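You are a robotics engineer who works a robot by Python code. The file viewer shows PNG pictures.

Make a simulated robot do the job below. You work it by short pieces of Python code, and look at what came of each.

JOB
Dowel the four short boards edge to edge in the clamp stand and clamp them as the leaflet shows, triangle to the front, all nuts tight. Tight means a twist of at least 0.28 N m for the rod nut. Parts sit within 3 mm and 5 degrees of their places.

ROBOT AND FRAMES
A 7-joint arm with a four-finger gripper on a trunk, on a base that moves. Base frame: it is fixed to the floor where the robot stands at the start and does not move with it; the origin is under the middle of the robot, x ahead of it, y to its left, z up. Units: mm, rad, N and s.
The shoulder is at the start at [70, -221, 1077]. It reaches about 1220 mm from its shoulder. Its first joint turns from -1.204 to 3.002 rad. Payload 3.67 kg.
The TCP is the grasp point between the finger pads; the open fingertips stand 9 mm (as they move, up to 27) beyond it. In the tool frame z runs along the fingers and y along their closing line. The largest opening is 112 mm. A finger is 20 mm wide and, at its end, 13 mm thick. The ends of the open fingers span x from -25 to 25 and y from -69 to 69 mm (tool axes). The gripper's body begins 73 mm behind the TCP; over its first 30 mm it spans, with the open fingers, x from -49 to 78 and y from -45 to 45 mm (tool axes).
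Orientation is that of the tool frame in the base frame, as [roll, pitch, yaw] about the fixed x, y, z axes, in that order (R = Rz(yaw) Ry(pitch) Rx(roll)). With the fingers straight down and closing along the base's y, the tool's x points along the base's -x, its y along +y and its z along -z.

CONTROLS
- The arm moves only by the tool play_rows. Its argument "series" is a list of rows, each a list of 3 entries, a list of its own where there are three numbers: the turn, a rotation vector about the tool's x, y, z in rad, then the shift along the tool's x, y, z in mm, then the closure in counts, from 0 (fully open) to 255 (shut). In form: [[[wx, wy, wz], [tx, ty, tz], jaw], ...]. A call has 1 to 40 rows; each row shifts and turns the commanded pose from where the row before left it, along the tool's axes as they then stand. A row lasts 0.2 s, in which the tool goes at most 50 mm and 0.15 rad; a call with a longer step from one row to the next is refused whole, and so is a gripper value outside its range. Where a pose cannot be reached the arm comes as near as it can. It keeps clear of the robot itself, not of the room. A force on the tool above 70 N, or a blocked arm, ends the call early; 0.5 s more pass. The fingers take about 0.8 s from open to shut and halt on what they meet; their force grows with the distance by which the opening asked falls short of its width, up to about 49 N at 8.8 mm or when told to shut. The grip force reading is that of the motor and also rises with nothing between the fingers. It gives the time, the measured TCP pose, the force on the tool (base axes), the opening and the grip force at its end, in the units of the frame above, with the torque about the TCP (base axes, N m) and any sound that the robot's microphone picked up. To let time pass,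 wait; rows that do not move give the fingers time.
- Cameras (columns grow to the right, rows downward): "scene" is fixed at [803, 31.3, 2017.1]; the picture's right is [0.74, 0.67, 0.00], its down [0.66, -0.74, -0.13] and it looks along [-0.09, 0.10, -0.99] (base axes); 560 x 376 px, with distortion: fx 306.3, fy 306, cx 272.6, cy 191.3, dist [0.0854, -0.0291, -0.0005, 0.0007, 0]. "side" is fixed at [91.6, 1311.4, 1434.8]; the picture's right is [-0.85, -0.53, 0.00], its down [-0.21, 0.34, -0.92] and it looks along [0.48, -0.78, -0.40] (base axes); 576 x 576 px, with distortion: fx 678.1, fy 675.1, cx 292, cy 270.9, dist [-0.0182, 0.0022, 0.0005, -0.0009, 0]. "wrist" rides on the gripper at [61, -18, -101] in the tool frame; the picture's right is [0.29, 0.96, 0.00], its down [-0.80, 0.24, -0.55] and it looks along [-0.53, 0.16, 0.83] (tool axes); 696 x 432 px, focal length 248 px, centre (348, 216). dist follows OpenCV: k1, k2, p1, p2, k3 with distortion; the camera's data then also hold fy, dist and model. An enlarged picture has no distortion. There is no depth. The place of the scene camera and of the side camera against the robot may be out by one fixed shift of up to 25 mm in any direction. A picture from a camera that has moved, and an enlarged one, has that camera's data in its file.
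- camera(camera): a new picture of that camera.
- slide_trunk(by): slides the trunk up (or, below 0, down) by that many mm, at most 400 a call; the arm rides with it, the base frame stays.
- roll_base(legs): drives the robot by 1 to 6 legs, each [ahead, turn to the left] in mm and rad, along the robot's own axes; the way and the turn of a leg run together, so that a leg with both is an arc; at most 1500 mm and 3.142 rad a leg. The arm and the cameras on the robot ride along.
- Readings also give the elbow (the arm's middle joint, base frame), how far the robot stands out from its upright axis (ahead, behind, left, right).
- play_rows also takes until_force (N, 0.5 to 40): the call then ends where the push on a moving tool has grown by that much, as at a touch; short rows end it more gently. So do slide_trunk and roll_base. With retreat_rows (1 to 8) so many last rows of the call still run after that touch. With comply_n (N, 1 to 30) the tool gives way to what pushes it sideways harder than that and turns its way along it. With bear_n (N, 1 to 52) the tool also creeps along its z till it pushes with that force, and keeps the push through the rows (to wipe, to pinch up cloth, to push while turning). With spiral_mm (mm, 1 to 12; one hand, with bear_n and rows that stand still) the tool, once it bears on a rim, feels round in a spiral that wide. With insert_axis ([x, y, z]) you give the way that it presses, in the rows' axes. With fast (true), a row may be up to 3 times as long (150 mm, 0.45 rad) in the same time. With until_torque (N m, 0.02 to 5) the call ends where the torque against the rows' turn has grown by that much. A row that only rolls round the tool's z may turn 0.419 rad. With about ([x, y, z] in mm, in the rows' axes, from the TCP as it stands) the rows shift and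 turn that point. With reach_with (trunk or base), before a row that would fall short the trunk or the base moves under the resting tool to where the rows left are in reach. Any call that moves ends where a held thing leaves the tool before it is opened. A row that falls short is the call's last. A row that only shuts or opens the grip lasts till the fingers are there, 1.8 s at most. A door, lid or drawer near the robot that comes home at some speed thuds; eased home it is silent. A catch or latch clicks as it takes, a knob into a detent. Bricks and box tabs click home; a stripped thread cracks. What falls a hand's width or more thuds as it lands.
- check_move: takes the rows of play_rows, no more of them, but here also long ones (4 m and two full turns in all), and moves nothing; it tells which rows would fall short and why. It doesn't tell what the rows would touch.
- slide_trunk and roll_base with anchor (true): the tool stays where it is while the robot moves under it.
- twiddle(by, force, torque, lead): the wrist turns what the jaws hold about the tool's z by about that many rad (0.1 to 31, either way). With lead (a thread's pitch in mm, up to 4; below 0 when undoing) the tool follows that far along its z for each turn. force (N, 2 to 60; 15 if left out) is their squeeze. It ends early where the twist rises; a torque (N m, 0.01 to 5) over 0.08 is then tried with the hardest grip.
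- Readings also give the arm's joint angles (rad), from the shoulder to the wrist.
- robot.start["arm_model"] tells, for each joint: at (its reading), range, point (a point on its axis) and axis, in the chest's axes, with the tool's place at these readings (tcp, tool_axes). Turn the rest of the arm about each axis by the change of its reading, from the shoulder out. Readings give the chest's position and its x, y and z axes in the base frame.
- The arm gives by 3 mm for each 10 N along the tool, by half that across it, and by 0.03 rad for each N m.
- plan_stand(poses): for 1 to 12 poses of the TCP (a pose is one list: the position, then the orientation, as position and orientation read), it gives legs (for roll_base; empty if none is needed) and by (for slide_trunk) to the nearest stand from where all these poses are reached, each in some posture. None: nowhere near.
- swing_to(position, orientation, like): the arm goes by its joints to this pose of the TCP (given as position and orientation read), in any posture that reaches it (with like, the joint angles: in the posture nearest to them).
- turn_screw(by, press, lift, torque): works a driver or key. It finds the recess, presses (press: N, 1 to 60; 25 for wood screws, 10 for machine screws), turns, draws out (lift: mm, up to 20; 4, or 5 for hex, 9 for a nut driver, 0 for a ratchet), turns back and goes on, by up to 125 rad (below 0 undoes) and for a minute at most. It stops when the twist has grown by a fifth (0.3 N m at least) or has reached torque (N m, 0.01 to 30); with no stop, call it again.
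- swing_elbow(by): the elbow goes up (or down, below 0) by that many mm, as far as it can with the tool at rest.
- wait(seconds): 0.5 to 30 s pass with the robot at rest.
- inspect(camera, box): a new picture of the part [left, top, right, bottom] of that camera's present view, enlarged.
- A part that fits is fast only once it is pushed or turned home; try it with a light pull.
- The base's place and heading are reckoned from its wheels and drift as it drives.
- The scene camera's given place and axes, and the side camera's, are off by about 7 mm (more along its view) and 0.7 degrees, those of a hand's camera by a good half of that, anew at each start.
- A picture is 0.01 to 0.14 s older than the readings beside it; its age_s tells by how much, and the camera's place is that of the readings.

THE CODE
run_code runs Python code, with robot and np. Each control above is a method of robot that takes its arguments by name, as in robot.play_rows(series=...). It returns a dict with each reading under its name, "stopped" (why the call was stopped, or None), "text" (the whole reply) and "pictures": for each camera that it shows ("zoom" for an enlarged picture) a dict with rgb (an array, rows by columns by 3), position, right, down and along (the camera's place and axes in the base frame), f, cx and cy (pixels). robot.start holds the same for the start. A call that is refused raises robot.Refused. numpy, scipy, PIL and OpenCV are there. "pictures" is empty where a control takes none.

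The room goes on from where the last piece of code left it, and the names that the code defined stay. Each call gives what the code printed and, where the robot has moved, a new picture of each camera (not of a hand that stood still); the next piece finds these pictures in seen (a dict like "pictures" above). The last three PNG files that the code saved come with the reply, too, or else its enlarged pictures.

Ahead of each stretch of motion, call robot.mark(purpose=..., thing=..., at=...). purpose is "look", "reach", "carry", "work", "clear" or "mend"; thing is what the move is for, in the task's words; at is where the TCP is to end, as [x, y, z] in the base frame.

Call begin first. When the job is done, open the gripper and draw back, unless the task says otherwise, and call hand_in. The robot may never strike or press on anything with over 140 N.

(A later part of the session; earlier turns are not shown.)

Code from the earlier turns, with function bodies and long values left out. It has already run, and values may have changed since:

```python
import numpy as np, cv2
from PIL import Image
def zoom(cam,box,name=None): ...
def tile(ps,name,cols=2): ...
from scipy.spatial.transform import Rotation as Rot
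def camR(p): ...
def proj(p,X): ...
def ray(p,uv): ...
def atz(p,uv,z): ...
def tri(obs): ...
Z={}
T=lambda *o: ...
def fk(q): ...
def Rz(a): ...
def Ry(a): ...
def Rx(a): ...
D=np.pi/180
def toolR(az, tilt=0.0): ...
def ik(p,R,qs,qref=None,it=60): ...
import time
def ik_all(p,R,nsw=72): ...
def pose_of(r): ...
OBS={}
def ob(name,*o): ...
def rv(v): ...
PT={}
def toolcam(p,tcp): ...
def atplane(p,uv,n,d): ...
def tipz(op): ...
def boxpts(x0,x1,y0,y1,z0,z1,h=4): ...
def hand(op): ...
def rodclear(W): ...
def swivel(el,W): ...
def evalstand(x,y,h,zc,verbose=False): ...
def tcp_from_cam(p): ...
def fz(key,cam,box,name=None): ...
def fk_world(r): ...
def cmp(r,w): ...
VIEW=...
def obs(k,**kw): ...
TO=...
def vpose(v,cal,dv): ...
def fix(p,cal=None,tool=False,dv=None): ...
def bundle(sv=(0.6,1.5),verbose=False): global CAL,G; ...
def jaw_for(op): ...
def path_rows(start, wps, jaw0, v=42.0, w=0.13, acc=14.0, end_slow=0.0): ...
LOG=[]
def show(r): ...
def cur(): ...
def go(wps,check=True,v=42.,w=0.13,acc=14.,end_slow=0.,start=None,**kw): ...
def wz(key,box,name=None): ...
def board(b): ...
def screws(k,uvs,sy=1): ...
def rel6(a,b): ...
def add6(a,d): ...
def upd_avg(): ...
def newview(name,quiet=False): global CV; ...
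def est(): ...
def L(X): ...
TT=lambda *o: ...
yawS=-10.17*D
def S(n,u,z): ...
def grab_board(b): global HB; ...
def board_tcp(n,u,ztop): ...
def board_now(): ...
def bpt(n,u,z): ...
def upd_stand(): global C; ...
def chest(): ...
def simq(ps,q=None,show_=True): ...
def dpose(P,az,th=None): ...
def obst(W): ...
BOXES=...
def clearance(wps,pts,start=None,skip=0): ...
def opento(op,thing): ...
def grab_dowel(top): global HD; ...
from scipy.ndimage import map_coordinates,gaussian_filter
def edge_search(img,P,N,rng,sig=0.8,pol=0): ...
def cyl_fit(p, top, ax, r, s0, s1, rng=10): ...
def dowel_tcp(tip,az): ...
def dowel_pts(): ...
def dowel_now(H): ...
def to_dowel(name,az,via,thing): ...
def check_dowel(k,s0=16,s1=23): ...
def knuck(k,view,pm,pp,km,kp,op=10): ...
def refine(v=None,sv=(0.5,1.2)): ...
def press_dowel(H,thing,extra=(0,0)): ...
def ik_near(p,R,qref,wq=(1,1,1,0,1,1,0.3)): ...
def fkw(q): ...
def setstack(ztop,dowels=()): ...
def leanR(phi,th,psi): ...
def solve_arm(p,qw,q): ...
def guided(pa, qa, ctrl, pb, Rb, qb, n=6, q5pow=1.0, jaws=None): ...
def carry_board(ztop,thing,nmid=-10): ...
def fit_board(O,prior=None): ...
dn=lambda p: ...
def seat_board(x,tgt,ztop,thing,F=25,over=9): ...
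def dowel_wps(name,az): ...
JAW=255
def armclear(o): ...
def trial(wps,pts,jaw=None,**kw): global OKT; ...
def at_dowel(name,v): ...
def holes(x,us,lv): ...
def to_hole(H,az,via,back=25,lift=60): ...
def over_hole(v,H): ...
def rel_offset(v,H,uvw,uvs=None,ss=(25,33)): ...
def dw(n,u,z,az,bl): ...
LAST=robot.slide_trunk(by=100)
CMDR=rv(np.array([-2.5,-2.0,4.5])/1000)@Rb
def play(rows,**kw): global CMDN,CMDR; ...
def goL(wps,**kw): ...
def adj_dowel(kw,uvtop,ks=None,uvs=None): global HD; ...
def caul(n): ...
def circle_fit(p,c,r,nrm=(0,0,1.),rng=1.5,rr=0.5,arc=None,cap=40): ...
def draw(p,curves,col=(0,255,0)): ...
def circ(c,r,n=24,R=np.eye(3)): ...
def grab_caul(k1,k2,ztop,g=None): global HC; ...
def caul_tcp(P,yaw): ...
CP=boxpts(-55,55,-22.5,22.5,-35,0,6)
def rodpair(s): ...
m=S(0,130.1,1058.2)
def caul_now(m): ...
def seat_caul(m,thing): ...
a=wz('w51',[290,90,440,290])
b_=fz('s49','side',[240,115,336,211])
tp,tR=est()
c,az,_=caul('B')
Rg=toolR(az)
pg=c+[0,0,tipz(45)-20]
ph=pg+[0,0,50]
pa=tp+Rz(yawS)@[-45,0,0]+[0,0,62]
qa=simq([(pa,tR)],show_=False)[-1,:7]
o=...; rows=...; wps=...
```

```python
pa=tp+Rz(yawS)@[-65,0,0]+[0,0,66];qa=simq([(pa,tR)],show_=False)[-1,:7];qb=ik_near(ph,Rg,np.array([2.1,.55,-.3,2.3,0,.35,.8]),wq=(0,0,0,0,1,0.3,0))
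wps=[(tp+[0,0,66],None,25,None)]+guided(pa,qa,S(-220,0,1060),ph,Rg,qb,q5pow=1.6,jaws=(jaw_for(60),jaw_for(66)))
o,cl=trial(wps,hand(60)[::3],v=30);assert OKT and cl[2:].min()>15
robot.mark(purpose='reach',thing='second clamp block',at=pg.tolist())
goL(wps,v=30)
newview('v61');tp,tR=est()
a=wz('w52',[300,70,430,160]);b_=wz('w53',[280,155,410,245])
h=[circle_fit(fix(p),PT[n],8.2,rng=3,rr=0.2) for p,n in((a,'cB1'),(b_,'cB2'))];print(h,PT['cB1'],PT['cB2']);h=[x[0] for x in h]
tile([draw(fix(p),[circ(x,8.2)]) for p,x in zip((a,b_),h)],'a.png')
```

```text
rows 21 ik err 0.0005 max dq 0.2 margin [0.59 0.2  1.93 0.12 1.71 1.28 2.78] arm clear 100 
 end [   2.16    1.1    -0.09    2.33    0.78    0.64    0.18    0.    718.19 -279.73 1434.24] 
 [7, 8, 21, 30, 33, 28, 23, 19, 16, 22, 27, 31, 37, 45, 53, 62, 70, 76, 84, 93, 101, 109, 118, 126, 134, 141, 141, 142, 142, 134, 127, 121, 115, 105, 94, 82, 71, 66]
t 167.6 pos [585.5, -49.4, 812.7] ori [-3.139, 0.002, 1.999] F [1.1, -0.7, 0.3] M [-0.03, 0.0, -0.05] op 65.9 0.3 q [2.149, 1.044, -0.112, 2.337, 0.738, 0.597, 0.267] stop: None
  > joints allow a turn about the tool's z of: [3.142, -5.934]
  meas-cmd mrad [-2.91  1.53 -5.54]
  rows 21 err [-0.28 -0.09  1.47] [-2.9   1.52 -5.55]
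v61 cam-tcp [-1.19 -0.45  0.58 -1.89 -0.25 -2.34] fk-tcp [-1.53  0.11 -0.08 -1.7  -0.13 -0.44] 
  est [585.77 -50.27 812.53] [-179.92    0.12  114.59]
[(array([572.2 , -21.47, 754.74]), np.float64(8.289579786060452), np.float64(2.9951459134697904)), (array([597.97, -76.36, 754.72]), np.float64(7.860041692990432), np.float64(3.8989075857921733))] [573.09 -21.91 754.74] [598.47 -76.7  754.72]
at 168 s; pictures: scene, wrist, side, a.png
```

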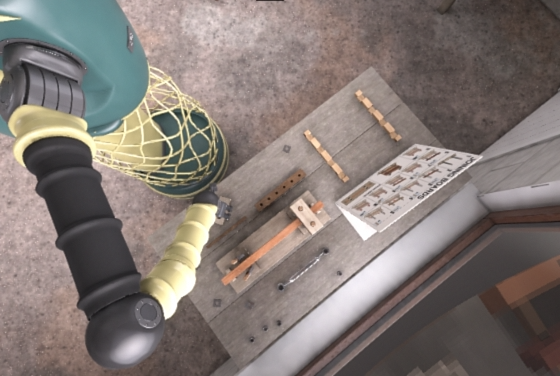

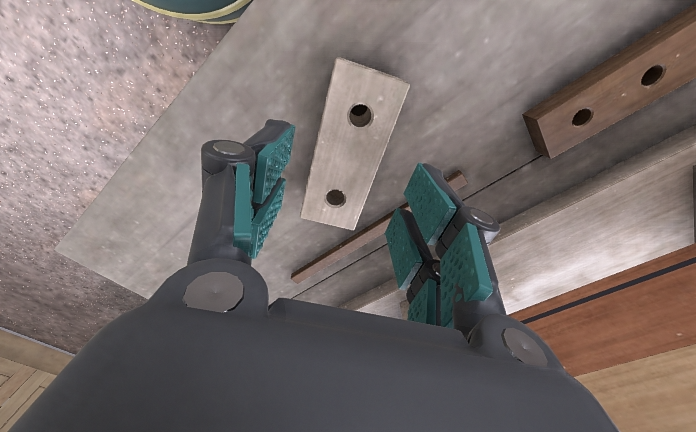

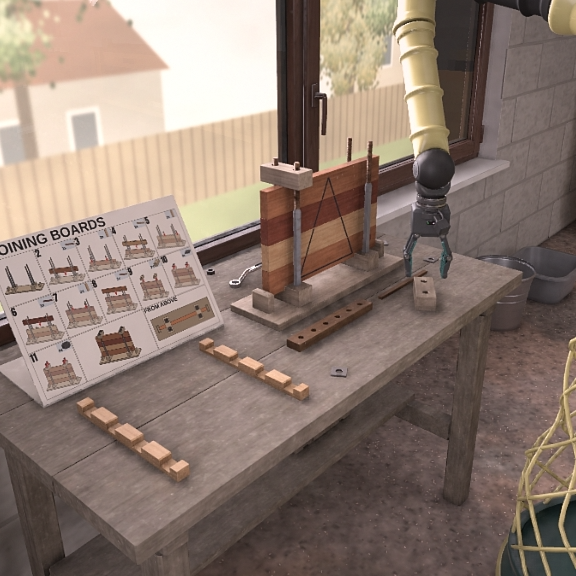

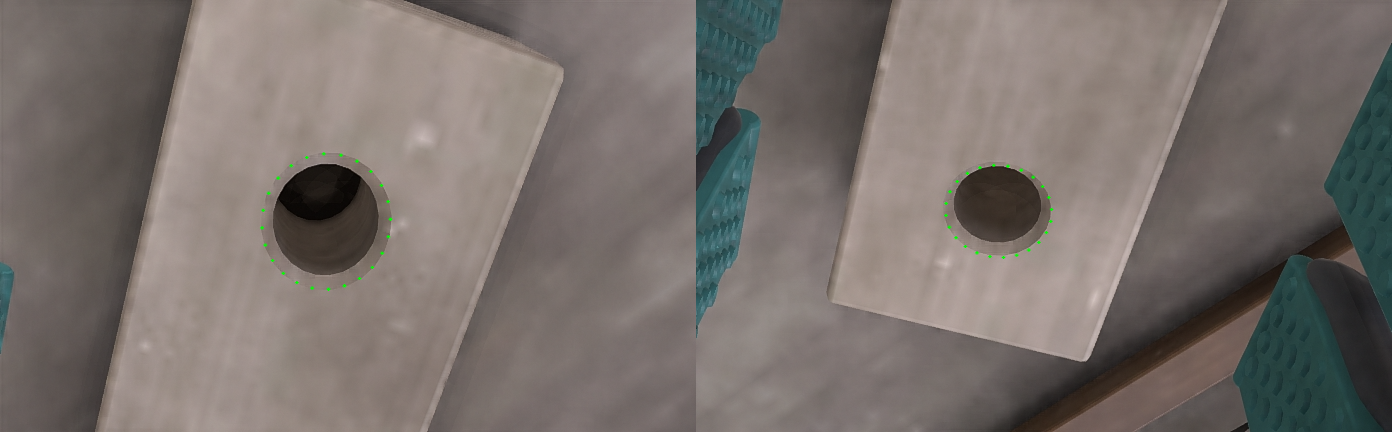

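```python
cn=(h[0]+h[1])/2;az=np.arctan2(*(h[0]-h[1])[[1,0]]);Rg=toolR(az);pg=cn+[0,0,tipz(45)-20]
go([(pg+[0,0,28],Rg,8,jaw_for(62)),(pg,Rg,0,jaw_for(58))],start=est(),v=16,acc=8)
assert abs(LAST['force'][2])<4
play([[[0,0,0],[0,0,0],255]]);newview('v62')
a=wz('w54',[310,85,426,175]);b_=wz('w55',[275,195,391,275])
tp,tR=est();g=[proj(fix(p),x)[0] for p,x in zip((a,b_),h)]
def grab_caul(k1,k2,ztop):
    global HC
    tp,tR=est();up=tR.T@[0,0,1.];up[1]=0;up/=np.linalg.norm(up);zt=tp[2]-ztop;out=[]
    for k,x in((k1,30),(k2,-30)):
        p=fix(Z[k],tool=True);c0=np.array([x,0,zt-x*up[0]/up[2]])
        o=circle_fit(p,c0-1.4*up,6.8,up,rng=2.0,rr=0.1);print(o);out.append(o[0]+1.4*up)
    ex=out[0]-out[1];print('spacing',np.linalg.norm(ex));ex/=np.linalg.norm(ex)
    HC=((out[0]+out[1])/2,np.c_[-ex,np.cross(up,-ex),up]);return out
o=grab_caul('w54','w55',754.7)
tile([draw(fix(Z[k],tool=True),[circ(x,8.2)]) for k,x in zip(('w54','w55'),o)],'a.png')
m=S(0,-130.1,1058.2);p1,R1=caul_tcp(m+[0,0,45],yawS)
wps=[(tp+[0,0,110],None,80),(caul_tcp(S(-150,-125,1150),yawS)[0],rv([0,0,-0.2])@R1,100),(p1+[0,0,35],R1,30),(p1,R1,0)]
o,cl=trial(wps,np.vstack([CP@HC[1].T+HC[0],hand(45)[::5]]),v=30);print(o[:,4],o[:,5]);rows,ps=path_rows((tp,CMDR),wps,JAW,v=30);print(robot.check_move(series=rows)['text'])
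```

```text
t 169.2 pos [584.6, -48.3, 760.9] ori [3.141, 0.003, 2.015] F [0.2, -0.3, 0.4] M [-0.01, -0.01, -0.01] op 58.8 0.1 q [1.937, 1.07, 0.04, 2.26, 0.66, 0.614, 0.298] stop: None
  > joints allow a turn about the tool's z of: [3.142, -5.934]
  meas-cmd mrad [-4.5  -1.68  1.58]
  rows 6 err [-0.49  0.62 -0.33] [-2.46 -1.82  5.28]
t 170.2 pos [585.6, -49.1, 762.0] ori [3.141, 0.001, 2.015] F [0.07, -0.26, 1.47] M [-0.07, -0.03, 0.03] op 44.8 48.6 q [1.943, 1.07, 0.037, 2.26, 0.661, 0.611, 0.298] stop: None
  > joints allow a turn about the tool's z of: [3.142, -5.934]
  meas-cmd mrad [-2.7  -0.83  1.58]
v62 cam-tcp [ 1.48 -0.55  1.48 -1.59 -2.02  1.34] fk-tcp [ 0.53  0.02 -0.01 -2.73 -0.17  0.61] 
  est [585.15 -48.57 761.51] [179.88   0.1  115.41]
(array([30.38, -0.09,  8.16]), np.float64(6.776265172833071), np.float64(5.017328892031544))
(array([-29.92,  -0.01,   8.26]), np.float64(6.794551022520548), np.float64(5.301389845592977))
spacing 60.30450708981179
rows 22 ik err 0.0007 max dq 0.11 margin [0.27 0.52 1.71 0.02 1.98 1.4  2.66] arm clear 81 
 end [   2.56    0.28   -0.82    2.1     0.52   -0.5    -0.34    0.    566.56  -13.66 1736.21] 
 [8, 23, 38, 53, 67, 82, 97, 107, 112, 119, 121, 117, 113, 109, 104, 100, 96, 91, 90, 86, 82, 79, 75, 70, 66, 62, 59, 56, 53, 51, 52, 51, 50, 48, 47, 42, 31, 16, 10]
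[0.67 0.7  0.74 0.77 0.81 0.83 0.86 0.88 0.89 0.88 0.85 0.81 0.76 0.7  0.64 0.6  0.57 0.55 0.52 0.52 0.52 0.52] [ 0.61  0.61  0.6   0.57  0.52  0.45  0.37  0.27  0.17  0.05 -0.06 -0.16 -0.26 -0.35 -0.42 -0.47 -0.5  -0.53 -0.55 -0.54 -0.51 -0.5 ]
every row is in reach
at 170 s; pictures: scene, wrist, side, a.png
```

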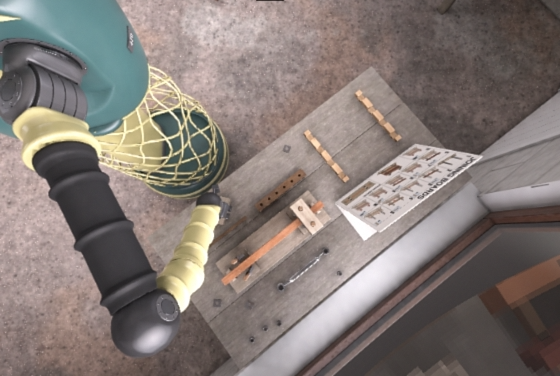

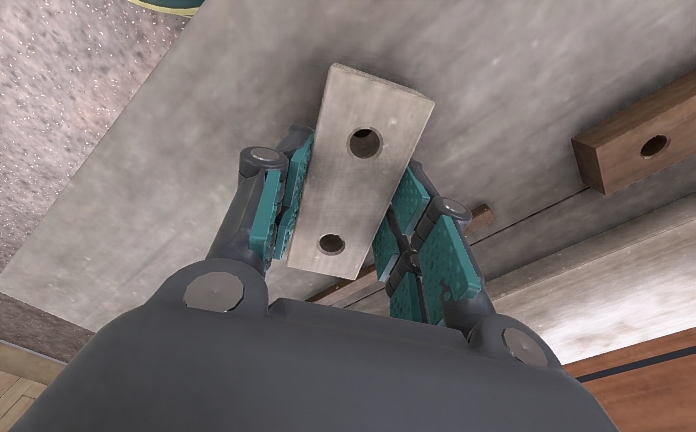

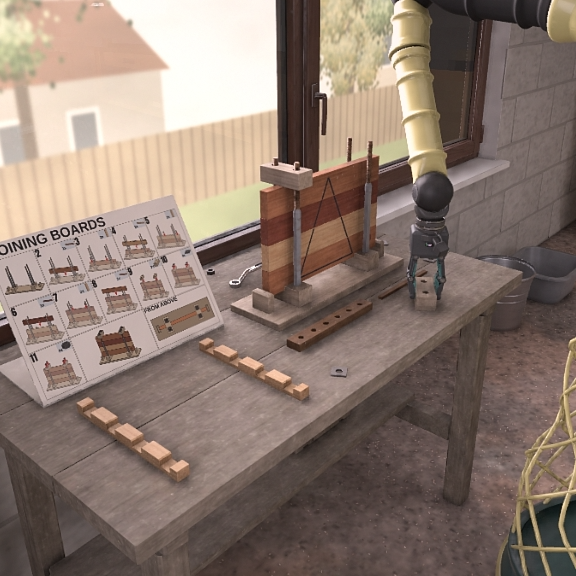

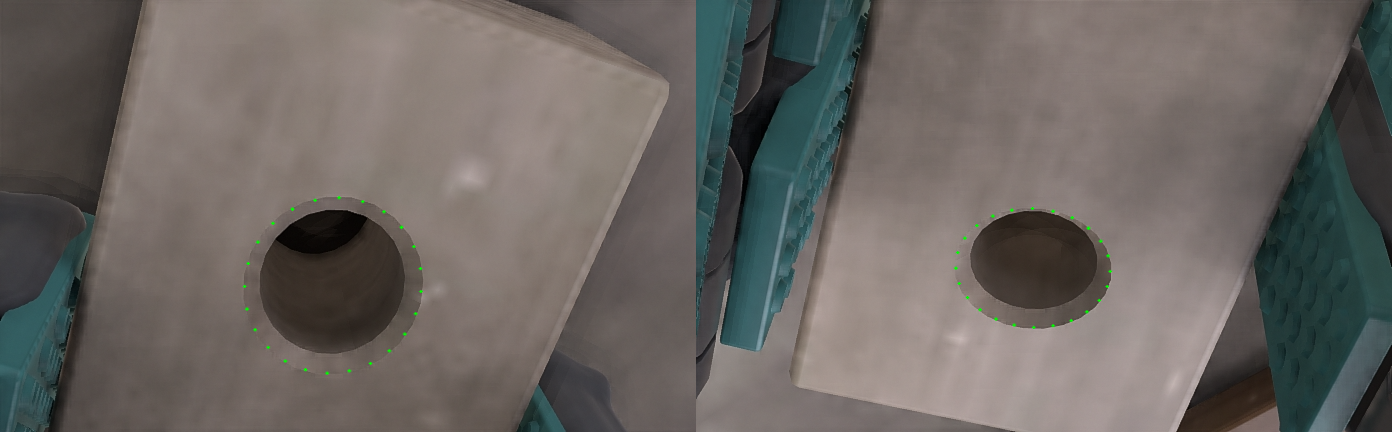

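```python
wps=[(tp+[0,0,70],None,50),(caul_tcp(S(-165,-100,930),yawS)[0],rv([0,0,-0.65])@R1,80),(caul_tcp(S(-140,-125,1150),yawS)[0],rv([0,0,-0.15])@R1,85),(p1+[0,0,35],R1,30),(p1,R1,0)]
o,cl=trial(wps,np.vstack([CP@HC[1].T+HC[0],hand(45)[::5]]),v=30);print(o[:,5]);assert OKT and cl[1:].min()>8
robot.mark(purpose='carry',thing='second clamp block onto the right rods',at=(p1-[0,0,61]).tolist())
goL(wps,v=30)
newview('v63');caul_now(m)
b_=fz('s50','side',[315,70,411,166]);b_['view']=CV
def see(names,key,rs,box=None):
    p0_=fix(Z[CV]);uv=proj(p0_,[PT[n] for n in names]);lo=uv.min(0)-15;hi=uv.max(0)+15;c=(lo+hi)/2;hw=np.maximum((hi-lo)/2,[58,36])
    c=np.clip(c,hw,np.array([696,432])-hw);a=wz(key,np.r_[c-hw,c+hw]);p=fix(a);ims=[]
    for n,r_ in zip(names,rs):
        o=circle_fit(p,PT[n],r_,rng=3,rr=0.3);print(n,o[0]-PT[n],np.array(o[1:]));ims.append(circ(o[0],o[1],12));obs(key,**{n.replace('+','P').replace('-','M'):tuple(proj(p,o[0])[0])})
    a['sig']=1.2;return draw(p,ims)
print(proj(fix(Z[CV]),[PT[n] for n in('nu0','nu1','nu2','nu3','wa1','wa2','wa3')]))
Image.fromarray(b_['rgb']).save('a.png');print(proj(fix(b_),[PT['rodF-'],PT['rodR-']]))
```

```text
rows 21 ik err 0.0008 max dq 0.12 margin [0.28 0.53 1.72 0.08 2.   1.4  2.67] arm clear 82 
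 end [   2.57    0.28   -0.82    2.1     0.51   -0.5    -0.34    0.    566.44  -15.82 1736.74] 
 [9, 23, 38, 53, 68, 82, 90, 89, 90, 94, 88, 82, 76, 72, 68, 65, 62, 60, 62, 60, 59, 57, 56, 54, 52, 51, 51, 50, 50, 51, 51, 50, 49, 47, 42, 31, 16, 10]
[ 0.61  0.61  0.58  0.53  0.44  0.34  0.24  0.14  0.05 -0.04 -0.13 -0.22 -0.3  -0.38 -0.45 -0.49 -0.52 -0.55 -0.54 -0.51 -0.5 ]
t 174.9 pos [800.5, -127.4, 1110.4] ori [-3.138, 0.003, 2.967] F [-0.1, 0.3, -1.9] M [0.02, 0.0, -0.02] op 44.8 48.5 q [2.576, 0.283, -0.812, 2.107, 0.489, -0.494, -0.314] stop: None
  > joints allow a turn about the tool's z of: [3.84, -3.665]
  meas-cmd mrad [-3.76 -0.63  4.15]
  rows 21 err [-1.12  0.14  0.39] [-3.76 -0.62  4.15]
v63 cam-tcp [0.74 1.07 1.28 0.23 1.59 1.39] fk-tcp [-0.7   0.09 -0.04 -0.13 -0.44  2.57] 
  est [ 800.56 -127.02 1109.99] [-179.79    0.15  169.92]
caul top - rod tops [-1.13  0.3  44.98] rot [-3.62 -0.89  2.83]
[[415.13 239.67]
 [293.56 208.62]
 [270.9  196.11]
 [240.55 188.52]
 [248.32 -30.44]
 [232.45  90.23]
 [280.09 150.82]]
[[329.66 426.06]
 [206.91 404.53]]
at 175 s; pictures: scene, wrist, side, a.png
```

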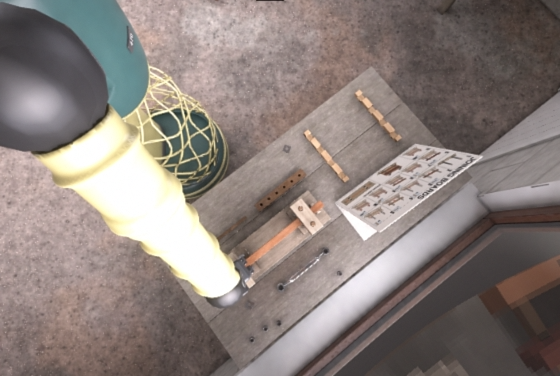

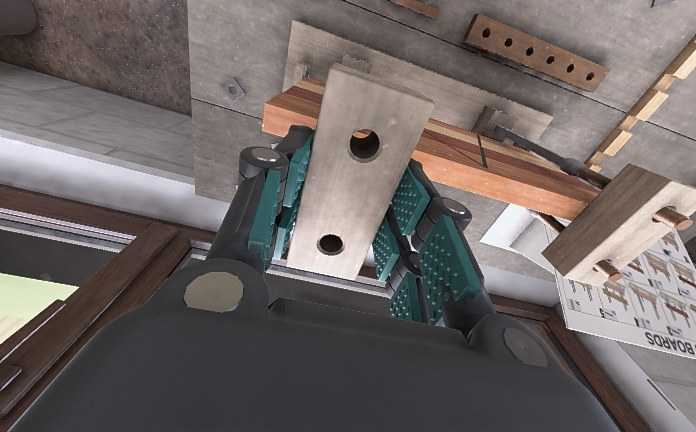

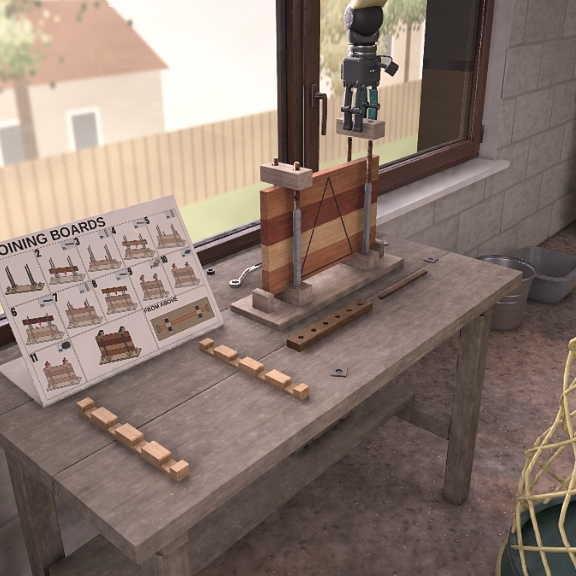

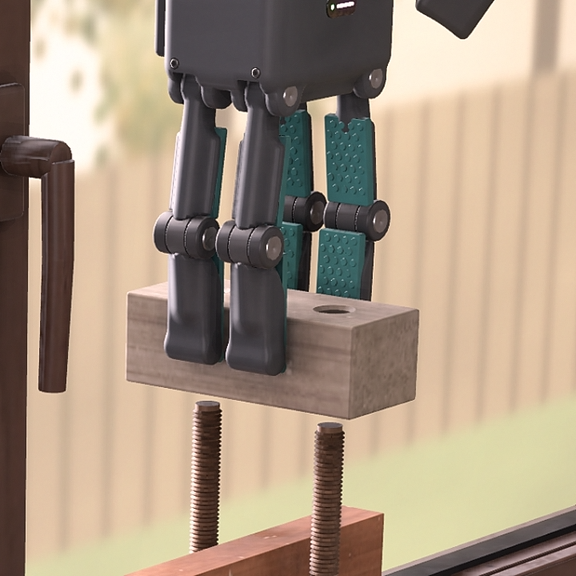

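```python
TO.append(('s50',(256,72.5),lambda g:(g[0],g[1],g[3]),0.7));TO.append(('s50',(174,63),lambda g:(-g[0],g[1],g[3]),0.7))
hp=HC[0]+HC[1]@[-30,0,0];TO.append(('s50',(333.5,309),lambda g,hp=hp:hp,0.7))
im=see(['wa2'],'w56',[6.7]);refine()
seat_caul(m,'second clamp block onto the right rods')
newview('v64');caul_now(m)
a=wz('w57',[290,90,440,290]);b_=fz('s51','side',[315,100,411,196]);tile([a,b_],'a.png')
```

```text
wa2 [-0.65  1.17  0.  ] [6.64 5.42]
dv [ 0.23 -0.38  0.39 -0.97 -0.38  0.33] res [-0.4  0.3 -0.8 -0.6  0.2 -0.6  0.6  2.1]
caul top - rod tops [-0.84 -0.04 45.37] rot [-4.51 -1.43  3.16]
t 178.4 pos [801.4, -127.4, 1049.4] ori [3.138, 0.005, 2.966] F [-0.6, -0.3, -1.0] M [0.02, 0.02, 0.02] op 44.8 48.4 q [2.519, 0.384, -0.749, 2.098, 0.501, -0.379, -0.332] stop: stopped in row 15: the force on the tool changed by as much as was asked; the commanded pose now lies on the row's line, as far along as the tool got
  > joints allow a turn about the tool's z of: [4.014, -4.014]
  > stopped in row 15: the force on the tool changed by as much as was asked; the commanded pose now lies on the row's line, as far along as the tool got
  meas-cmd mrad [ 0.29 -4.18  4.68]
  rows 15 err [-0.22  0.11  6.39] [ 4.37 -3.66  2.23]
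v64 cam-tcp [ 0.28  0.34  0.7   0.25 -0.56 -0.8 ] fk-tcp [-0.5   0.14 -0.99 -1.07 -1.84  0.09] 
  est [ 801.5  -127.25 1049.5 ] [179.78   0.33 169.95]
caul top - rod tops [ -0.14   0.29 -15.51] rot [ 3.87 -4.07  3.41]
at 178 s; pictures: scene, wrist, side, a.png
```

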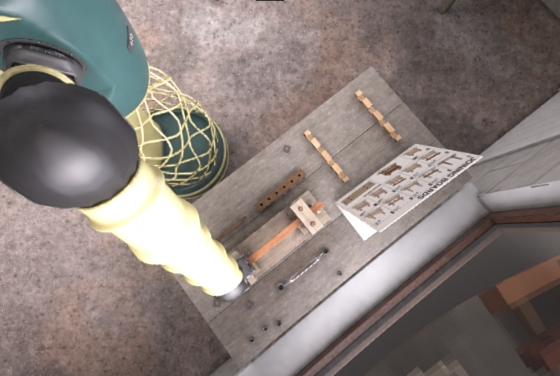

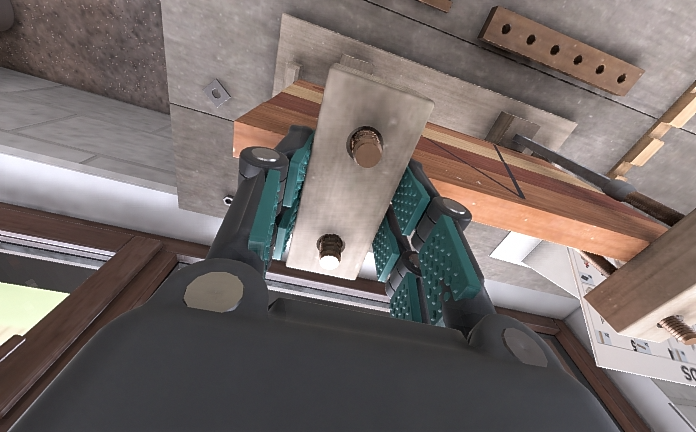

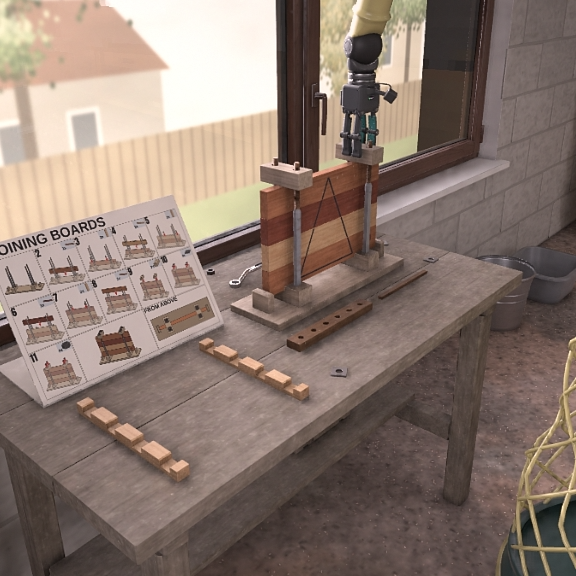

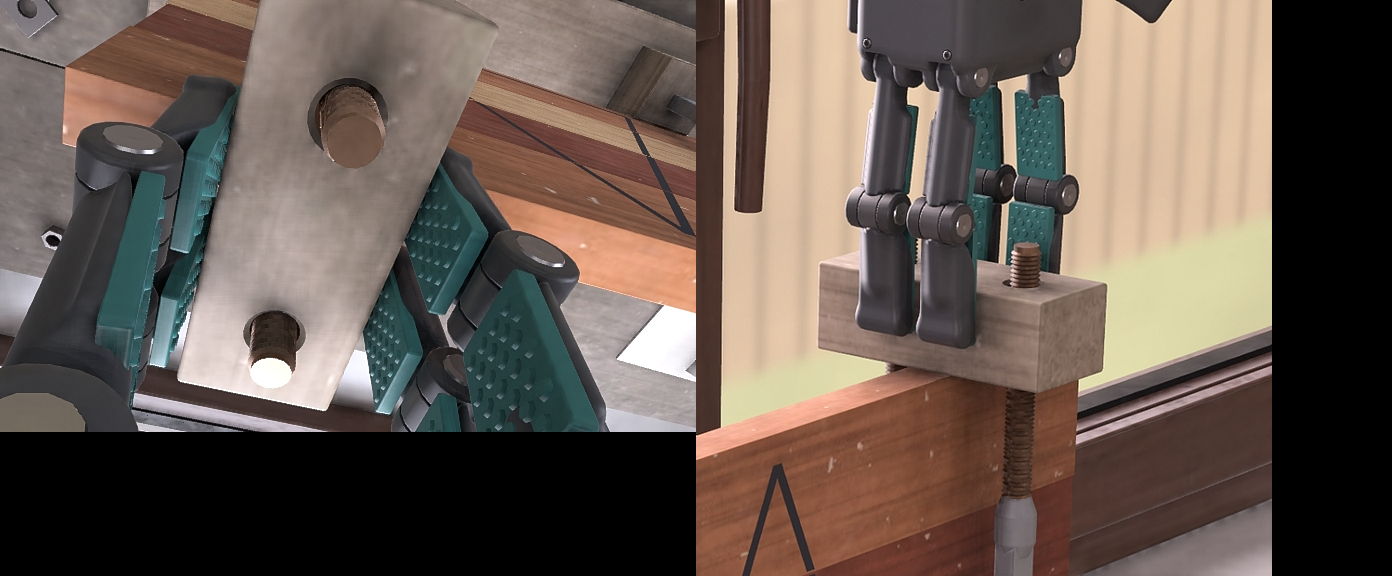

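```python
obs('w57',rodFM=(353.5,139.5),rodRM=(271.5,373));Z['w57']['sig']=1.0;Z['s51']['view']='v64'
TO.append(('s51',(251,55),lambda g:(g[0],g[1],g[3]),0.7));TO.append(('s51',(171,44),lambda g:(-g[0],g[1],g[3]),0.7))
obs('s48',rodFP=(340,465),rodRP=(214,437.5));obs('s50',rodFM=(330,425.5),rodRM=(207,404))
obs('w52',cB1=tuple(proj(fix(Z['w52']),h[0])[0]));Z['w52']['sig']=2
for n in('H2+','H2-','H3+','H3-'): OBS.pop(n,None)
OBS['dw0']=[o for o in OBS['dw0'] if o[0]!='w41']
t=time.time();upd_avg();bundle(sv=(0.6,1.2));print(time.time()-t)
for n in('rodF+','rodR+','rodF-','rodR-','wa0','wa1','wa2','wa3','nu0','nu1','nu2','nu3'):print(n,PT[n],L(PT[n]))
```

```text
v0 dv [-0.    0.02  0.31  0.05 -0.36 -0.09]  cam-tcp [ 0. -0.  0.] [-0. -0.  0.]
v1 dv [-0.15  0.68  0.   -0.55  0.48  0.2 ]  cam-tcp [1.91 0.99 0.32] [-4.05  1.14 -0.64]
v2 dv [ 0.32  0.24 -0.5   0.56  0.39 -0.93]  cam-tcp [0.75 0.4  0.09] [-1.4  -1.68 -2.79]
v4 dv [-0.25 -0.39 -0.56  0.22 -0.3  -0.42]  cam-tcp [ 1.46  1.44 -0.21] [-2.33 -2.45 -3.04]
v5 dv [-0.13 -0.45  0.37 -0.25 -0.79 -0.26]  cam-tcp [0.98 0.68 2.32] [-2.6  -1.4  -2.95]
v7 dv [-0.88  0.61  0.65  1.59 -0.17 -0.12]  cam-tcp [0.52 0.35 0.28] [ 1.66 -0.53 -0.8 ]
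v10 dv [ 0.37  0.47 -0.61  0.3  -0.11  0.55]  cam-tcp [0.84 2.12 0.46] [ 0.38 -2.52  0.08]
v15 dv [ 0.35  0.93 -0.09 -0.36 -0.56  0.42]  cam-tcp [1.12 1.82 0.82] [-0.28 -1.5  -1.85]
v19 dv [ 0.28  0.35 -0.36  0.13 -0.54 -0.04]  cam-tcp [1.77 1.45 0.1 ] [ 2.4  -0.12  0.91]
v24 dv [-0.29 -1.24 -0.22 -0.27  0.02  0.23]  cam-tcp [ 0.08 -1.54  0.17] [ 0.3   0.41 -2.03]
v25 dv [-0.17 -0.65  0.28  0.21  0.12 -0.04]  cam-tcp [0.15 0.06 2.28] [ 1.67 -1.53 -2.57]
v29 dv [ 0.25 -0.25 -0.22  0.17  0.65  0.08]  cam-tcp [-1.42  1.66 -0.17] [ 1.68 -0.03 -0.52]
v31 dv [-0.12 -0.45  0.54  0.21  0.37  0.56]  cam-tcp [ 1.06 -1.83 -0.91] [ 1.85  1.35 -1.21]
v35 dv [-0.35  0.06 -0.39 -0.17 -0.18  0.03]  cam-tcp [ 0.73  1.35 -0.43] [ 0.14 -0.41 -2.11]
v40 dv [-1.07 -0.28 -0.13  0.06 -0.29  0.3 ]  cam-tcp [1.83 1.69 0.38] [1.76 0.63 0.11]
v41 dv [-0.26 -0.35  0.09 -0.19 -0.11 -0.41]  cam-tcp [-1.44  0.82 -0.64] [ 0.95  1.93 -0.9 ]
v45 dv [ 0.36  0.17  0.   -0.04  0.07  0.03]  cam-tcp [-0.02  2.14 -0.81] [ 0.04 -0.78  0.09]
v46 dv [ 0.68  0.39 -0.04 -0.09 -0.08  0.39]  cam-tcp [-0.83  1.13  0.43] [-0.94 -1.08 -1.57]
v58 dv [ 0.34  0.32  0.25 -0.12  0.98 -0.51]  cam-tcp [-0.21  1.89 -1.18] [-1.1   0.47 -2.93]
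v59 dv [ 0.07 -0.21  0.28  0.13  0.12 -0.28]  cam-tcp [0.66 1.61 3.11] [-2.84  0.53 -2.51]
v61 dv [ 0.41  0.34  0.03  0.08 -0.09 -0.06]  cam-tcp [ 0.66 -1.71 -0.03] [ 0.98 -0.65  0.54]
v63 dv [ 0.01 -0.24  0.28 -0.34 -0.01  0.16]  cam-tcp [ 0.15  1.39 -0.74] [-0.67  2.6  -3.2 ]
v64 dv [-0.06 -0.18  0.03  0.24 -0.25  0.14]  cam-tcp [ 0.48  0.6  -0.15] [-1.06  0.5  -1.01]
cal [  3.77  -8.32 -22.33  -7.93   3.62  -9.13  17.86   2.47 -16.82   2.16  -6.14 -10.15  -0.21   0.75  -2.8   -3.58  -0.45  -3.97  -0.29   1.12 -15.97] [  19.04   40.87 -129.04  -86.97   71.14  -69.01  -69.04   57.25   63.75   25.69   28.07  -77.59   12.68  -23.37] 
sd [0.84 0.72 0.7  0.76 0.62 0.58 0.83 0.6  0.73 0.46 0.58 0.41 0.15 0.1  0.23 0.7  0.64 0.65 0.84 1.14 1.35] 
cost 166.808251312233 497 pt sd [0.32 0.33 0.3 ]
  big w3 a+R [-1.74  0.4 ]
95.41540932655334
rodF+ [ 817.03  134.17 1058.65] [ -30.83  130.27 1058.65]
rodR+ [ 876.06  123.38 1058.56] [  29.18  130.07 1058.56]
rodF- [ 770.59 -122.21 1058.45] [ -31.26 -130.28 1058.45]
rodR- [ 829.73 -132.65 1058.5 ] [  28.78 -130.11 1058.5 ]
wa0 [609.43 327.06 723.26] [-269.22  283.48  723.26]
wa1 [ 656.56 -285.41  723.3 ] [-114.69 -311.05  723.3 ]
wa2 [ 817.37 -329.64  723.31] [  51.4  -326.19  723.31]
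wa3 [ 918.41 -249.68  723.29] [ 136.73 -229.65  723.29]
nu0 [1106.75   78.32  728.73] [264.2  126.46 728.73]
nu1 [1050.04 -222.55  728.67] [ 261.51 -179.71  728.67]
nu2 [1022.93 -272.22  728.69] [ 243.59 -233.38  728.69]
nu3 [1011.34 -337.06  728.77] [ 243.64 -299.24  728.77]
at 178 s; pictures: none, as the robot has not moved
```

```python
def poly_pts(c,rad,yaw,n,m=8):
    # regular polygon with apothem rad; yaw is the heading of a face normal
    out=[];nr=[]
    for k in range(n):
        a=yaw+2*np.pi*k/n;e=np.array([np.cos(a),np.sin(a),0]);t=np.array([-e[1],e[0],0]);hl=rad*np.tan(np.pi/n)
        out.append(np.array(c)+rad*e+np.linspace(-.8,.8,m)[:,None]*hl*t);nr.append(np.tile(e,(m,1)))
    return np.vstack(out),np.vstack(nr)
def poly_fit(p,c,rad,n,yaws,rr=(0,)):
    im=gaussian_filter(p['rgb'].astype(np.float32),(.8,.8,0));gy,gx=np.gradient(im,axis=(0,1));res=[]
    for y in yaws:
        for dr in rr:
            X,Nn=poly_pts(c,rad+dr,y,n);P=proj(p,X);T=proj(p,X+np.cross([0,0,1],Nn))-P;N=np.c_[T[:,1],-T[:,0]];N/=np.linalg.norm(N,axis=1)[:,None];P=(P-.5).astype(np.float32)
            g=cv2.remap(gx,P[None,:,0].copy(),P[None,:,1].copy(),cv2.INTER_LINEAR)[0]*N[:,:1]+cv2.remap(gy,P[None,:,0].copy(),P[None,:,1].copy(),cv2.INTER_LINEAR)[0]*N[:,1:]
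            res.append((np.sqrt(np.minimum(np.linalg.norm(g,axis=1),40)).mean(),y,rad+dr))
    return max(res)
YW={};ims=[]
for n,k in(('wa0','c4'),('wa1','c6'),('wa2','c7'),('wa3','c7'),('nu0','c8'),('nu1','c7'),('nu2','c7'),('nu3','c7')):
    p=fix(Z[k]);ns=4 if n[0]=='w' else 6
    s,y,r_=poly_fit(p,PT[n],15 if ns==4 else 9.3,ns,np.arange(0,360/ns,0.5)*D,np.arange(-1,1.01,.25));YW[n]=y;print(n,round(y/D,1),r_,round(s,2))
    im=draw(p,[poly_pts(PT[n],r_,y,ns,3)[0]]);uv=proj(p,PT[n])[0].astype(int);im=cv2.copyMakeBorder(im,50,50,50,50,0)[uv[1]+10:uv[1]+90,uv[0]+10:uv[0]+90];ims.append(cv2.resize(im,None,fx=3,fy=3,interpolation=cv2.INTER_CUBIC))
tile(ims,'a.png',4)
```

```text
wa0 21.5 16.0 3.21
wa1 82.5 14.25 3.2
wa2 37.0 14.75 3.52
wa3 16.0 15.0 4.57
nu0 46.5 8.55 4.97
nu1 57.5 9.55 4.67
nu2 12.0 8.55 5.12
nu3 40.0 9.55 5.48
at 178 s; pictures: a.png
```

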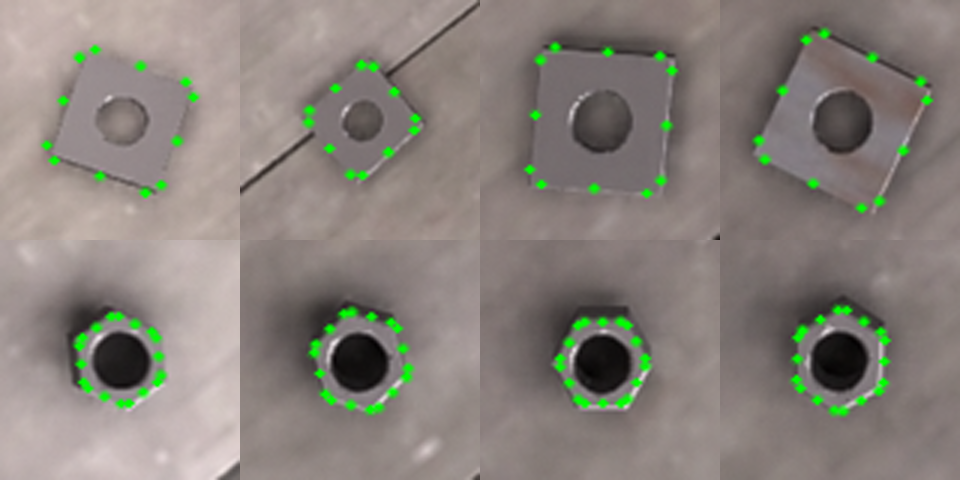

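```python
upd_stand();ZB=719.7
BOXES['cB']=(np.array([-55,-153,1007]),np.array([55,-107,1042]))
for k in('leaf1','leaf2','leaf3'): pass
def near_az(y,step,ref): return y+np.round((ref-y)/step)*step
opento(60,'second clamp block')
newview('v65',True);tp,tR=est()
az=near_az(YW['wa2'],90*D,200*D);Rg=toolR(az);ph=np.r_[PT['wa2'][:2],ZB+27+30]
wps=[(tp+[0,0,64],None,25,None),(S(25,-290,1085),rv([0,0,0.3])@tR,90,jaw_for(52)),(ph+[0,0,120],Rg,90,None),(ph,Rg,0,jaw_for(44))]
o,cl=trial(wps,hand(58)[::3],v=36);print(o[:,4],o[:,5]);assert OKT and cl[2:].min()>10
robot.mark(purpose='reach',thing='first washer',at=[float(ph[0]),float(ph[1]),ZB+27.5])
goL(wps,v=36)
def look_flat(v,n,ns,rad,rh,box=(295,115,411,205)):
    newview(v);uv=proj(fix(Z[v]),PT[n])[0];a=wz(v+'z',[uv[0]-60,uv[1]-42,uv[0]+60,uv[1]+42]);p=fix(a)
    c,r_,s=circle_fit(p,PT[n],rh,rng=3,rr=0.4)
    s2,y,ra=poly_fit(p,c,rad,ns,YW[n]+np.arange(-6,6,0.25)*D,np.arange(-.7,.71,.1));print(n,'seen - known',c-PT[n],'hole r',round(r_,2),'yaw',round(y/D,2),'apothem',round(ra,2),'scores',round(s,1),round(s2,1))
    Image.fromarray(draw(p,[circ(c,r_),poly_pts(c,ra,y,ns,4)[0]])).save('a.png');return c,y
cw,yw=look_flat('v66','wa2',4,15,6.7)
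```

```text
stand [823.35   0.67   0.  ] -10.26187469698621 1058.5383051167369
t 178.9 pos [801.5, -127.4, 1048.4] ori [3.138, 0.005, 2.966] F [-0.02, -0.04, -0.26] M [-0.01, -0.02, 0.02] op 60.4 0.3 q [2.517, 0.384, -0.747, 2.1, 0.501, -0.379, -0.332] stop: None
  > joints allow a turn about the tool's z of: [4.014, -4.014]
  meas-cmd mrad [ 0.29 -4.18  4.68]
rows 18 ik err 0.0002 max dq 0.08 margin [0.27 0.71 1.58 0.41 2.36 1.53 2.  ] arm clear 70 
 end [   2.27    1.06   -0.62    1.72   -0.04   -0.17   -0.99    0.    708.79 -288.63 1465.46] 
 [5, 7, 20, 28, 28, 25, 22, 21, 26, 35, 41, 49, 53, 50, 48, 49, 52, 55, 56, 54, 55, 58, 61, 63, 66, 68, 70, 71, 72, 63, 53, 45, 40, 38, 36, 31]
[ 0.5   0.49  0.47  0.42  0.37  0.32  0.27  0.22  0.17  0.12  0.08  0.04  0.01 -0.02 -0.03 -0.04 -0.04 -0.04] [-0.39 -0.43 -0.48 -0.47 -0.46 -0.45 -0.43 -0.4  -0.37 -0.33 -0.3  -0.27 -0.24 -0.22 -0.19 -0.18 -0.17 -0.17]
t 183.7 pos [815.2, -326.0, 780.8] ori [3.14, -0.001, -2.496] F [-0.2, 0.8, 0.8] M [0.0, 0.0, 0.0] op 45.0 0.1 q [2.306, 1.023, -0.653, 1.785, -0.086, -0.127, -0.935] stop: None
  > joints allow a turn about the tool's z of: [5.061, -2.967]
  meas-cmd mrad [ 0.66  1.76 -0.19]
  rows 18 err [-2.17  3.64  4.1 ] [ 0.67  1.76 -0.18]
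v66 cam-tcp [-0.93 -1.26  0.06  1.39  0.03  0.37] fk-tcp [-0.96 -1.17 -1.31  2.64 -1.57 -1.74] 
  est [ 816.19 -326.27  781.21] [ 179.99   -0.03 -142.98]
wa2 seen - known [0.17 0.65 0.  ] hole r 6.58 yaw 37.5 apothem 14.9 scores 5.0 4.1
at 184 s; pictures: scene, wrist, side, a.png
```

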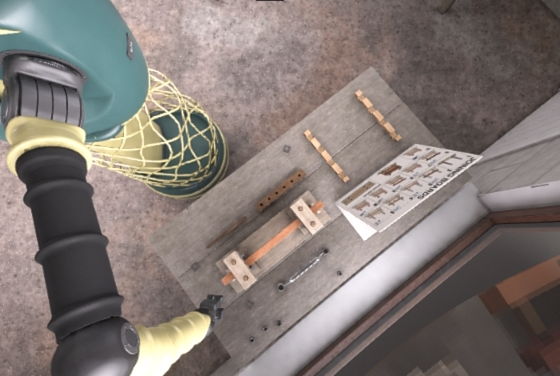

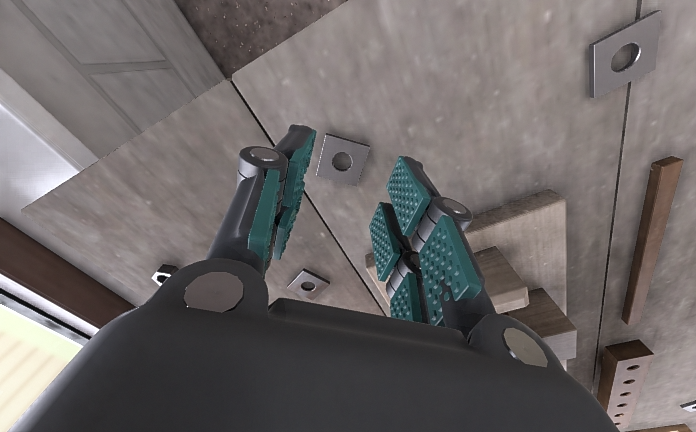

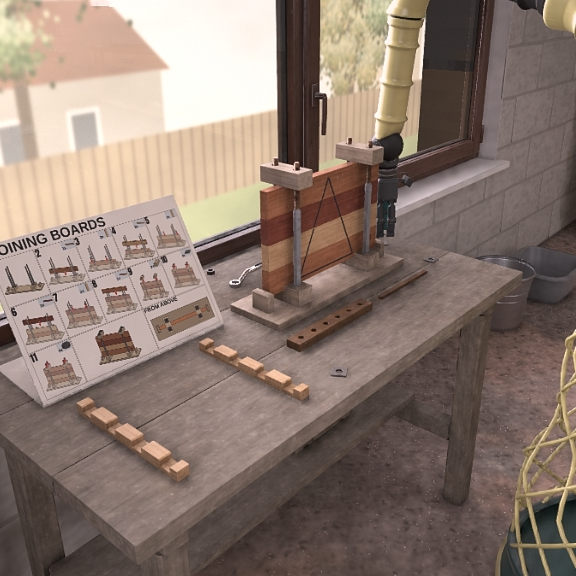

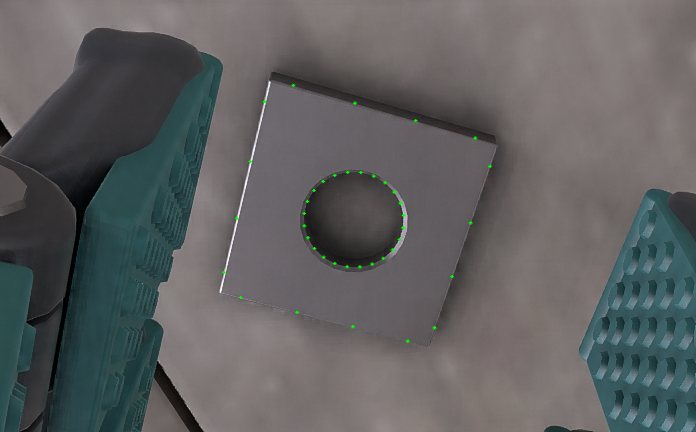

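```python
for l in LOG[-2:]: print(l['chest position'],l['trunk travel left (down, up)'],l['robot x, y, heading'],l['time'])
w=robot.camera(camera='wrist')['pictures']['wrist'];print(tcp_from_cam(w)[0],VIEW['v66']['cam'][0],tcp_from_cam(seen['wrist'])[0],tcp_from_cam(Z['v66z'])[0])
```

```text
[37.8, 14.5, 1336.5] [-784.0, 56.0] [36.0, 19.6, 0.773] 178.9
[52.5, -1.4, 1338.7] [-784.0, 56.0] [36.0, 19.5, 0.773] 183.7
[ 817.03 -326.16  781.11] [ 817.03 -326.16  781.11] [ 817.03 -326.16  781.11] [ 817.03 -326.16  781.11]
at 184 s; pictures: none, as the robot has not moved
```

```python
for l in LOG[::3]+LOG[-2:]:
    A=np.array(l['chest axes']).T;print(l['time'],l['chest position'],Rot.from_matrix(Rz(-0.773)@A).as_rotvec()*1000,l['elbow'])
print(LOG[-1]['text'])
```

```text
10.0 [36.4, 14.5, 1236.5] [ 0.2   0.21 -1.53] [494.4, 292.3, 1480.5]
19.7 [36.6, 14.5, 1235.7] [ 0.82  0.3  -1.53] [672.9, -40.5, 1523.8]
27.1 [36.1, 14.9, 1236.0] [ 0.29  0.29 -1.53] [688.0, 115.6, 1401.1]
32.2 [36.6, 14.5, 1237.0] [ 0.41  0.17 -1.6 ] [690.2, -43.1, 1492.8]
38.6 [36.6, 14.6, 1237.5] [ 0.41  0.12 -1.46] [694.0, 130.1, 1355.5]
44.4 [35.7, 14.8, 1235.1] [ 0.29 -0.24 -1.53] [699.2, 84.0, 1403.5]
52.5 [36.5, 14.6, 1237.4] [ 0.21  0.09 -1.53] [556.4, 316.7, 1287.6]
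63.2 [36.6, 14.7, 1235.1] [ 0.5   0.21 -1.53] [640.2, 14.9, 1549.6]
70.8 [37.1, 14.9, 1234.4] [ 0.5   0.21 -1.67] [687.5, -309.6, 1403.1]
77.5 [36.0, 14.0, 1236.1] [ 0.62  0.09 -1.39] [758.7, -30.7, 1277.2]
86.1 [36.6, 14.6, 1333.6] [ 0.17  0.05 -1.53] [712.9, -214.1, 1522.7]
92.9 [36.2, 15.1, 1336.6] [ 0.12  0.24 -1.46] [612.6, 269.3, 1378.1]
103.2 [37.6, 14.4, 1335.0] [ 0.74  0.21 -1.46] [689.8, -229.8, 1565.7]
112.5 [37.4, 13.8, 1333.6] [ 0.58  0.17 -1.46] [656.3, 45.2, 1611.6]
119.9 [37.2, 14.1, 1333.6] [ 0.33  0.21 -1.53] [658.9, 215.0, 1326.2]
127.0 [36.4, 13.9, 1336.0] [ 0.29 -0.17 -1.46] [718.0, -110.6, 1539.5]
135.0 [37.0, 15.1, 1333.5] [ 0.29  0.12 -1.67] [542.5, 332.9, 1341.7]
144.3 [38.0, 15.2, 1336.8] [ 0.74  0.21 -1.46] [633.2, 2.5, 1667.9]
152.5 [37.3, 14.8, 1337.1] [ 0.41  0.17 -1.53] [676.6, 164.6, 1461.7]
161.9 [36.2, 15.1, 1335.9] [ 0.21  0.04 -1.53] [544.3, 203.7, 1639.5]
169.2 [37.9, 14.4, 1336.5] [ 0.67  0.21 -1.53] [737.3, -246.2, 1392.8]
178.4 [37.7, 14.5, 1336.4] [ 0.58  0.17 -1.53] [606.2, -41.0, 1704.4]
178.9 [37.8, 14.5, 1336.5] [ 0.5   0.21 -1.53] [607.0, -42.3, 1704.9]
183.7 [52.5, -1.4, 1338.7] [16.81  0.25 -1.53] [709.6, -277.5, 1480.3]
time: 183.7
position: [815.2, -326.0, 780.8]
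orientation: [3.14, -0.001, -2.496]
force: [-0.2, 0.8, 0.8]
moment: [0.0, 0.0, 0.0]
opening: 45.0
grip_force: 0.1
joint angles: [2.306, 1.023, -0.653, 1.785, -0.086, -0.127, -0.935]
elbow: [709.6, -277.5, 1480.3]
joints allow a turn about the tool's z of: [5.061, -2.967]
trunk travel left (down, up): [-784.0, 56.0]
robot x, y, heading: [36.0, 19.5, 0.773]
stands out: [382.0, 280.0, 301.0, 851.0]
chest position: [52.5, -1.4, 1338.7]
chest axes: [[0.7169, 0.6972, -0.0003], [-0.6971, 0.7168, 0.0168], [0.0119, -0.0119, 0.9999]]
at 184 s; pictures: none, as the robot has not moved
```

```python
def tilt(r=None):
    r=r or LAST;A=np.array(r['chest axes']).T;print('chest',r['chest position'],'roll,pitch,yaw mrad',Rot.from_matrix(Rz(-r['robot x, y, heading'][2])@A).as_rotvec()*1000,'elbow',r['elbow'],'out',r['stands out'])
robot.mark(purpose='mend',thing='robot leans: lower the trunk with the hand at rest',at=[float(x) for x in cur()[0]])
LAST=robot.slide_trunk(by=-190,anchor=True);show(LAST);tilt()
```

```text
t 187.2 pos [816.0, -326.9, 778.4] ori [3.14, 0.0, -2.493] F [-0.3, 0.1, 0.3] M [-0.01, -0.04, 0.03] op 45.0 0.0 q [2.677, 0.799, -0.955, 1.913, -0.014, -0.332, -1.018] stop: None
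chest [38.2, 14.8, 1147.4] roll,pitch,yaw mrad [ 0.79  0.09 -1.53] elbow [639.1, -257.6, 1443.8] out [382.0, 280.0, 300.0, 855.0]
at 187 s; pictures: scene, wrist, side
```

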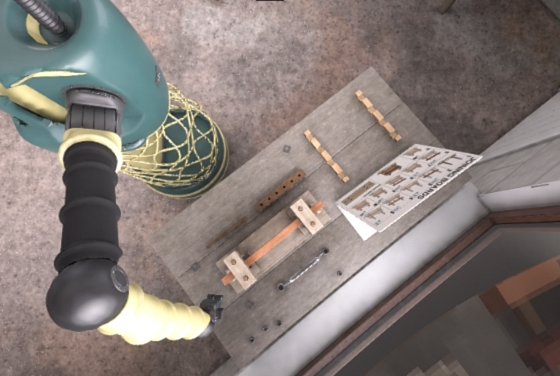

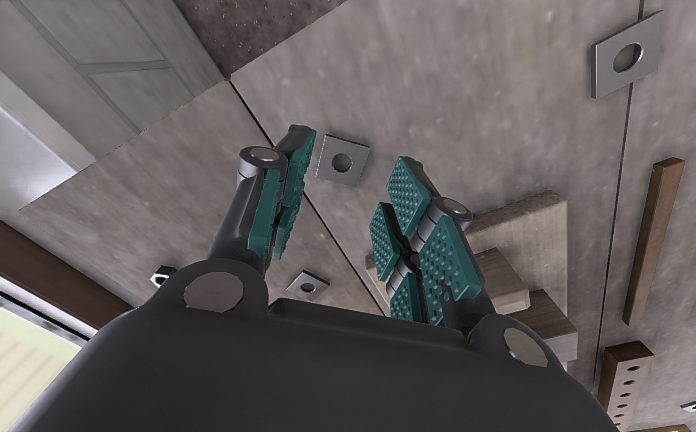

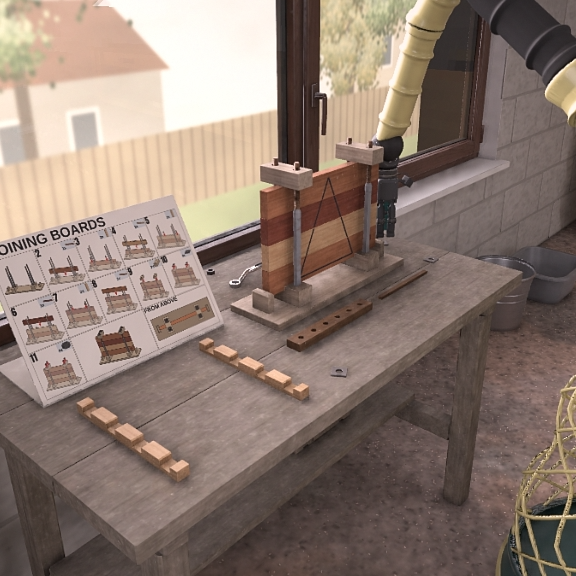

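```python
c,y=look_flat('v67','wa2',4,15,6.6)
print(est()[0],Rot.from_matrix(est()[1]).as_euler('xyz')/D, cur()[0], Rot.from_matrix(CMDR).as_euler('xyz')/D, JAW)
show(LAST);tilt()
Image.fromarray(Z['v67']['rgb']).save('b.png')
Image.fromarray(robot.camera(camera='scene')['pictures']['scene']['rgb']).resize((1120,752)).save('c.png')
```

```text
v67 cam-tcp [-1.27 -0.48  0.07  1.09  1.23  0.19] fk-tcp [-0.79 -0.65 -0.88  0.58  0.66  2.1 ] 
  est [ 816.78 -326.79  778.67] [ 179.94   -0.04 -142.88]
wa2 seen - known [ 0.61 -0.11  0.  ] hole r 6.52 yaw 38.0 apothem 14.9 scores 4.9 4.1
[ 816.78 -326.79  778.67] [ 179.94   -0.04 -142.88] [ 816.  -326.9  778.4] [ 179.98   -0.01 -143.  ] 154.8
t 187.2 pos [816.0, -326.9, 778.4] ori [3.14, 0.0, -2.493] F [-0.3, 0.1, 0.3] M [-0.01, -0.04, 0.03] op 45.0 0.0 q [2.677, 0.799, -0.955, 1.913, -0.014, -0.332, -1.018] stop: None
chest [38.2, 14.8, 1147.4] roll,pitch,yaw mrad [ 0.79  0.09 -1.53] elbow [639.1, -257.6, 1443.8] out [382.0, 280.0, 300.0, 855.0]
at 187 s; pictures: a.png, b.png, c.png
```

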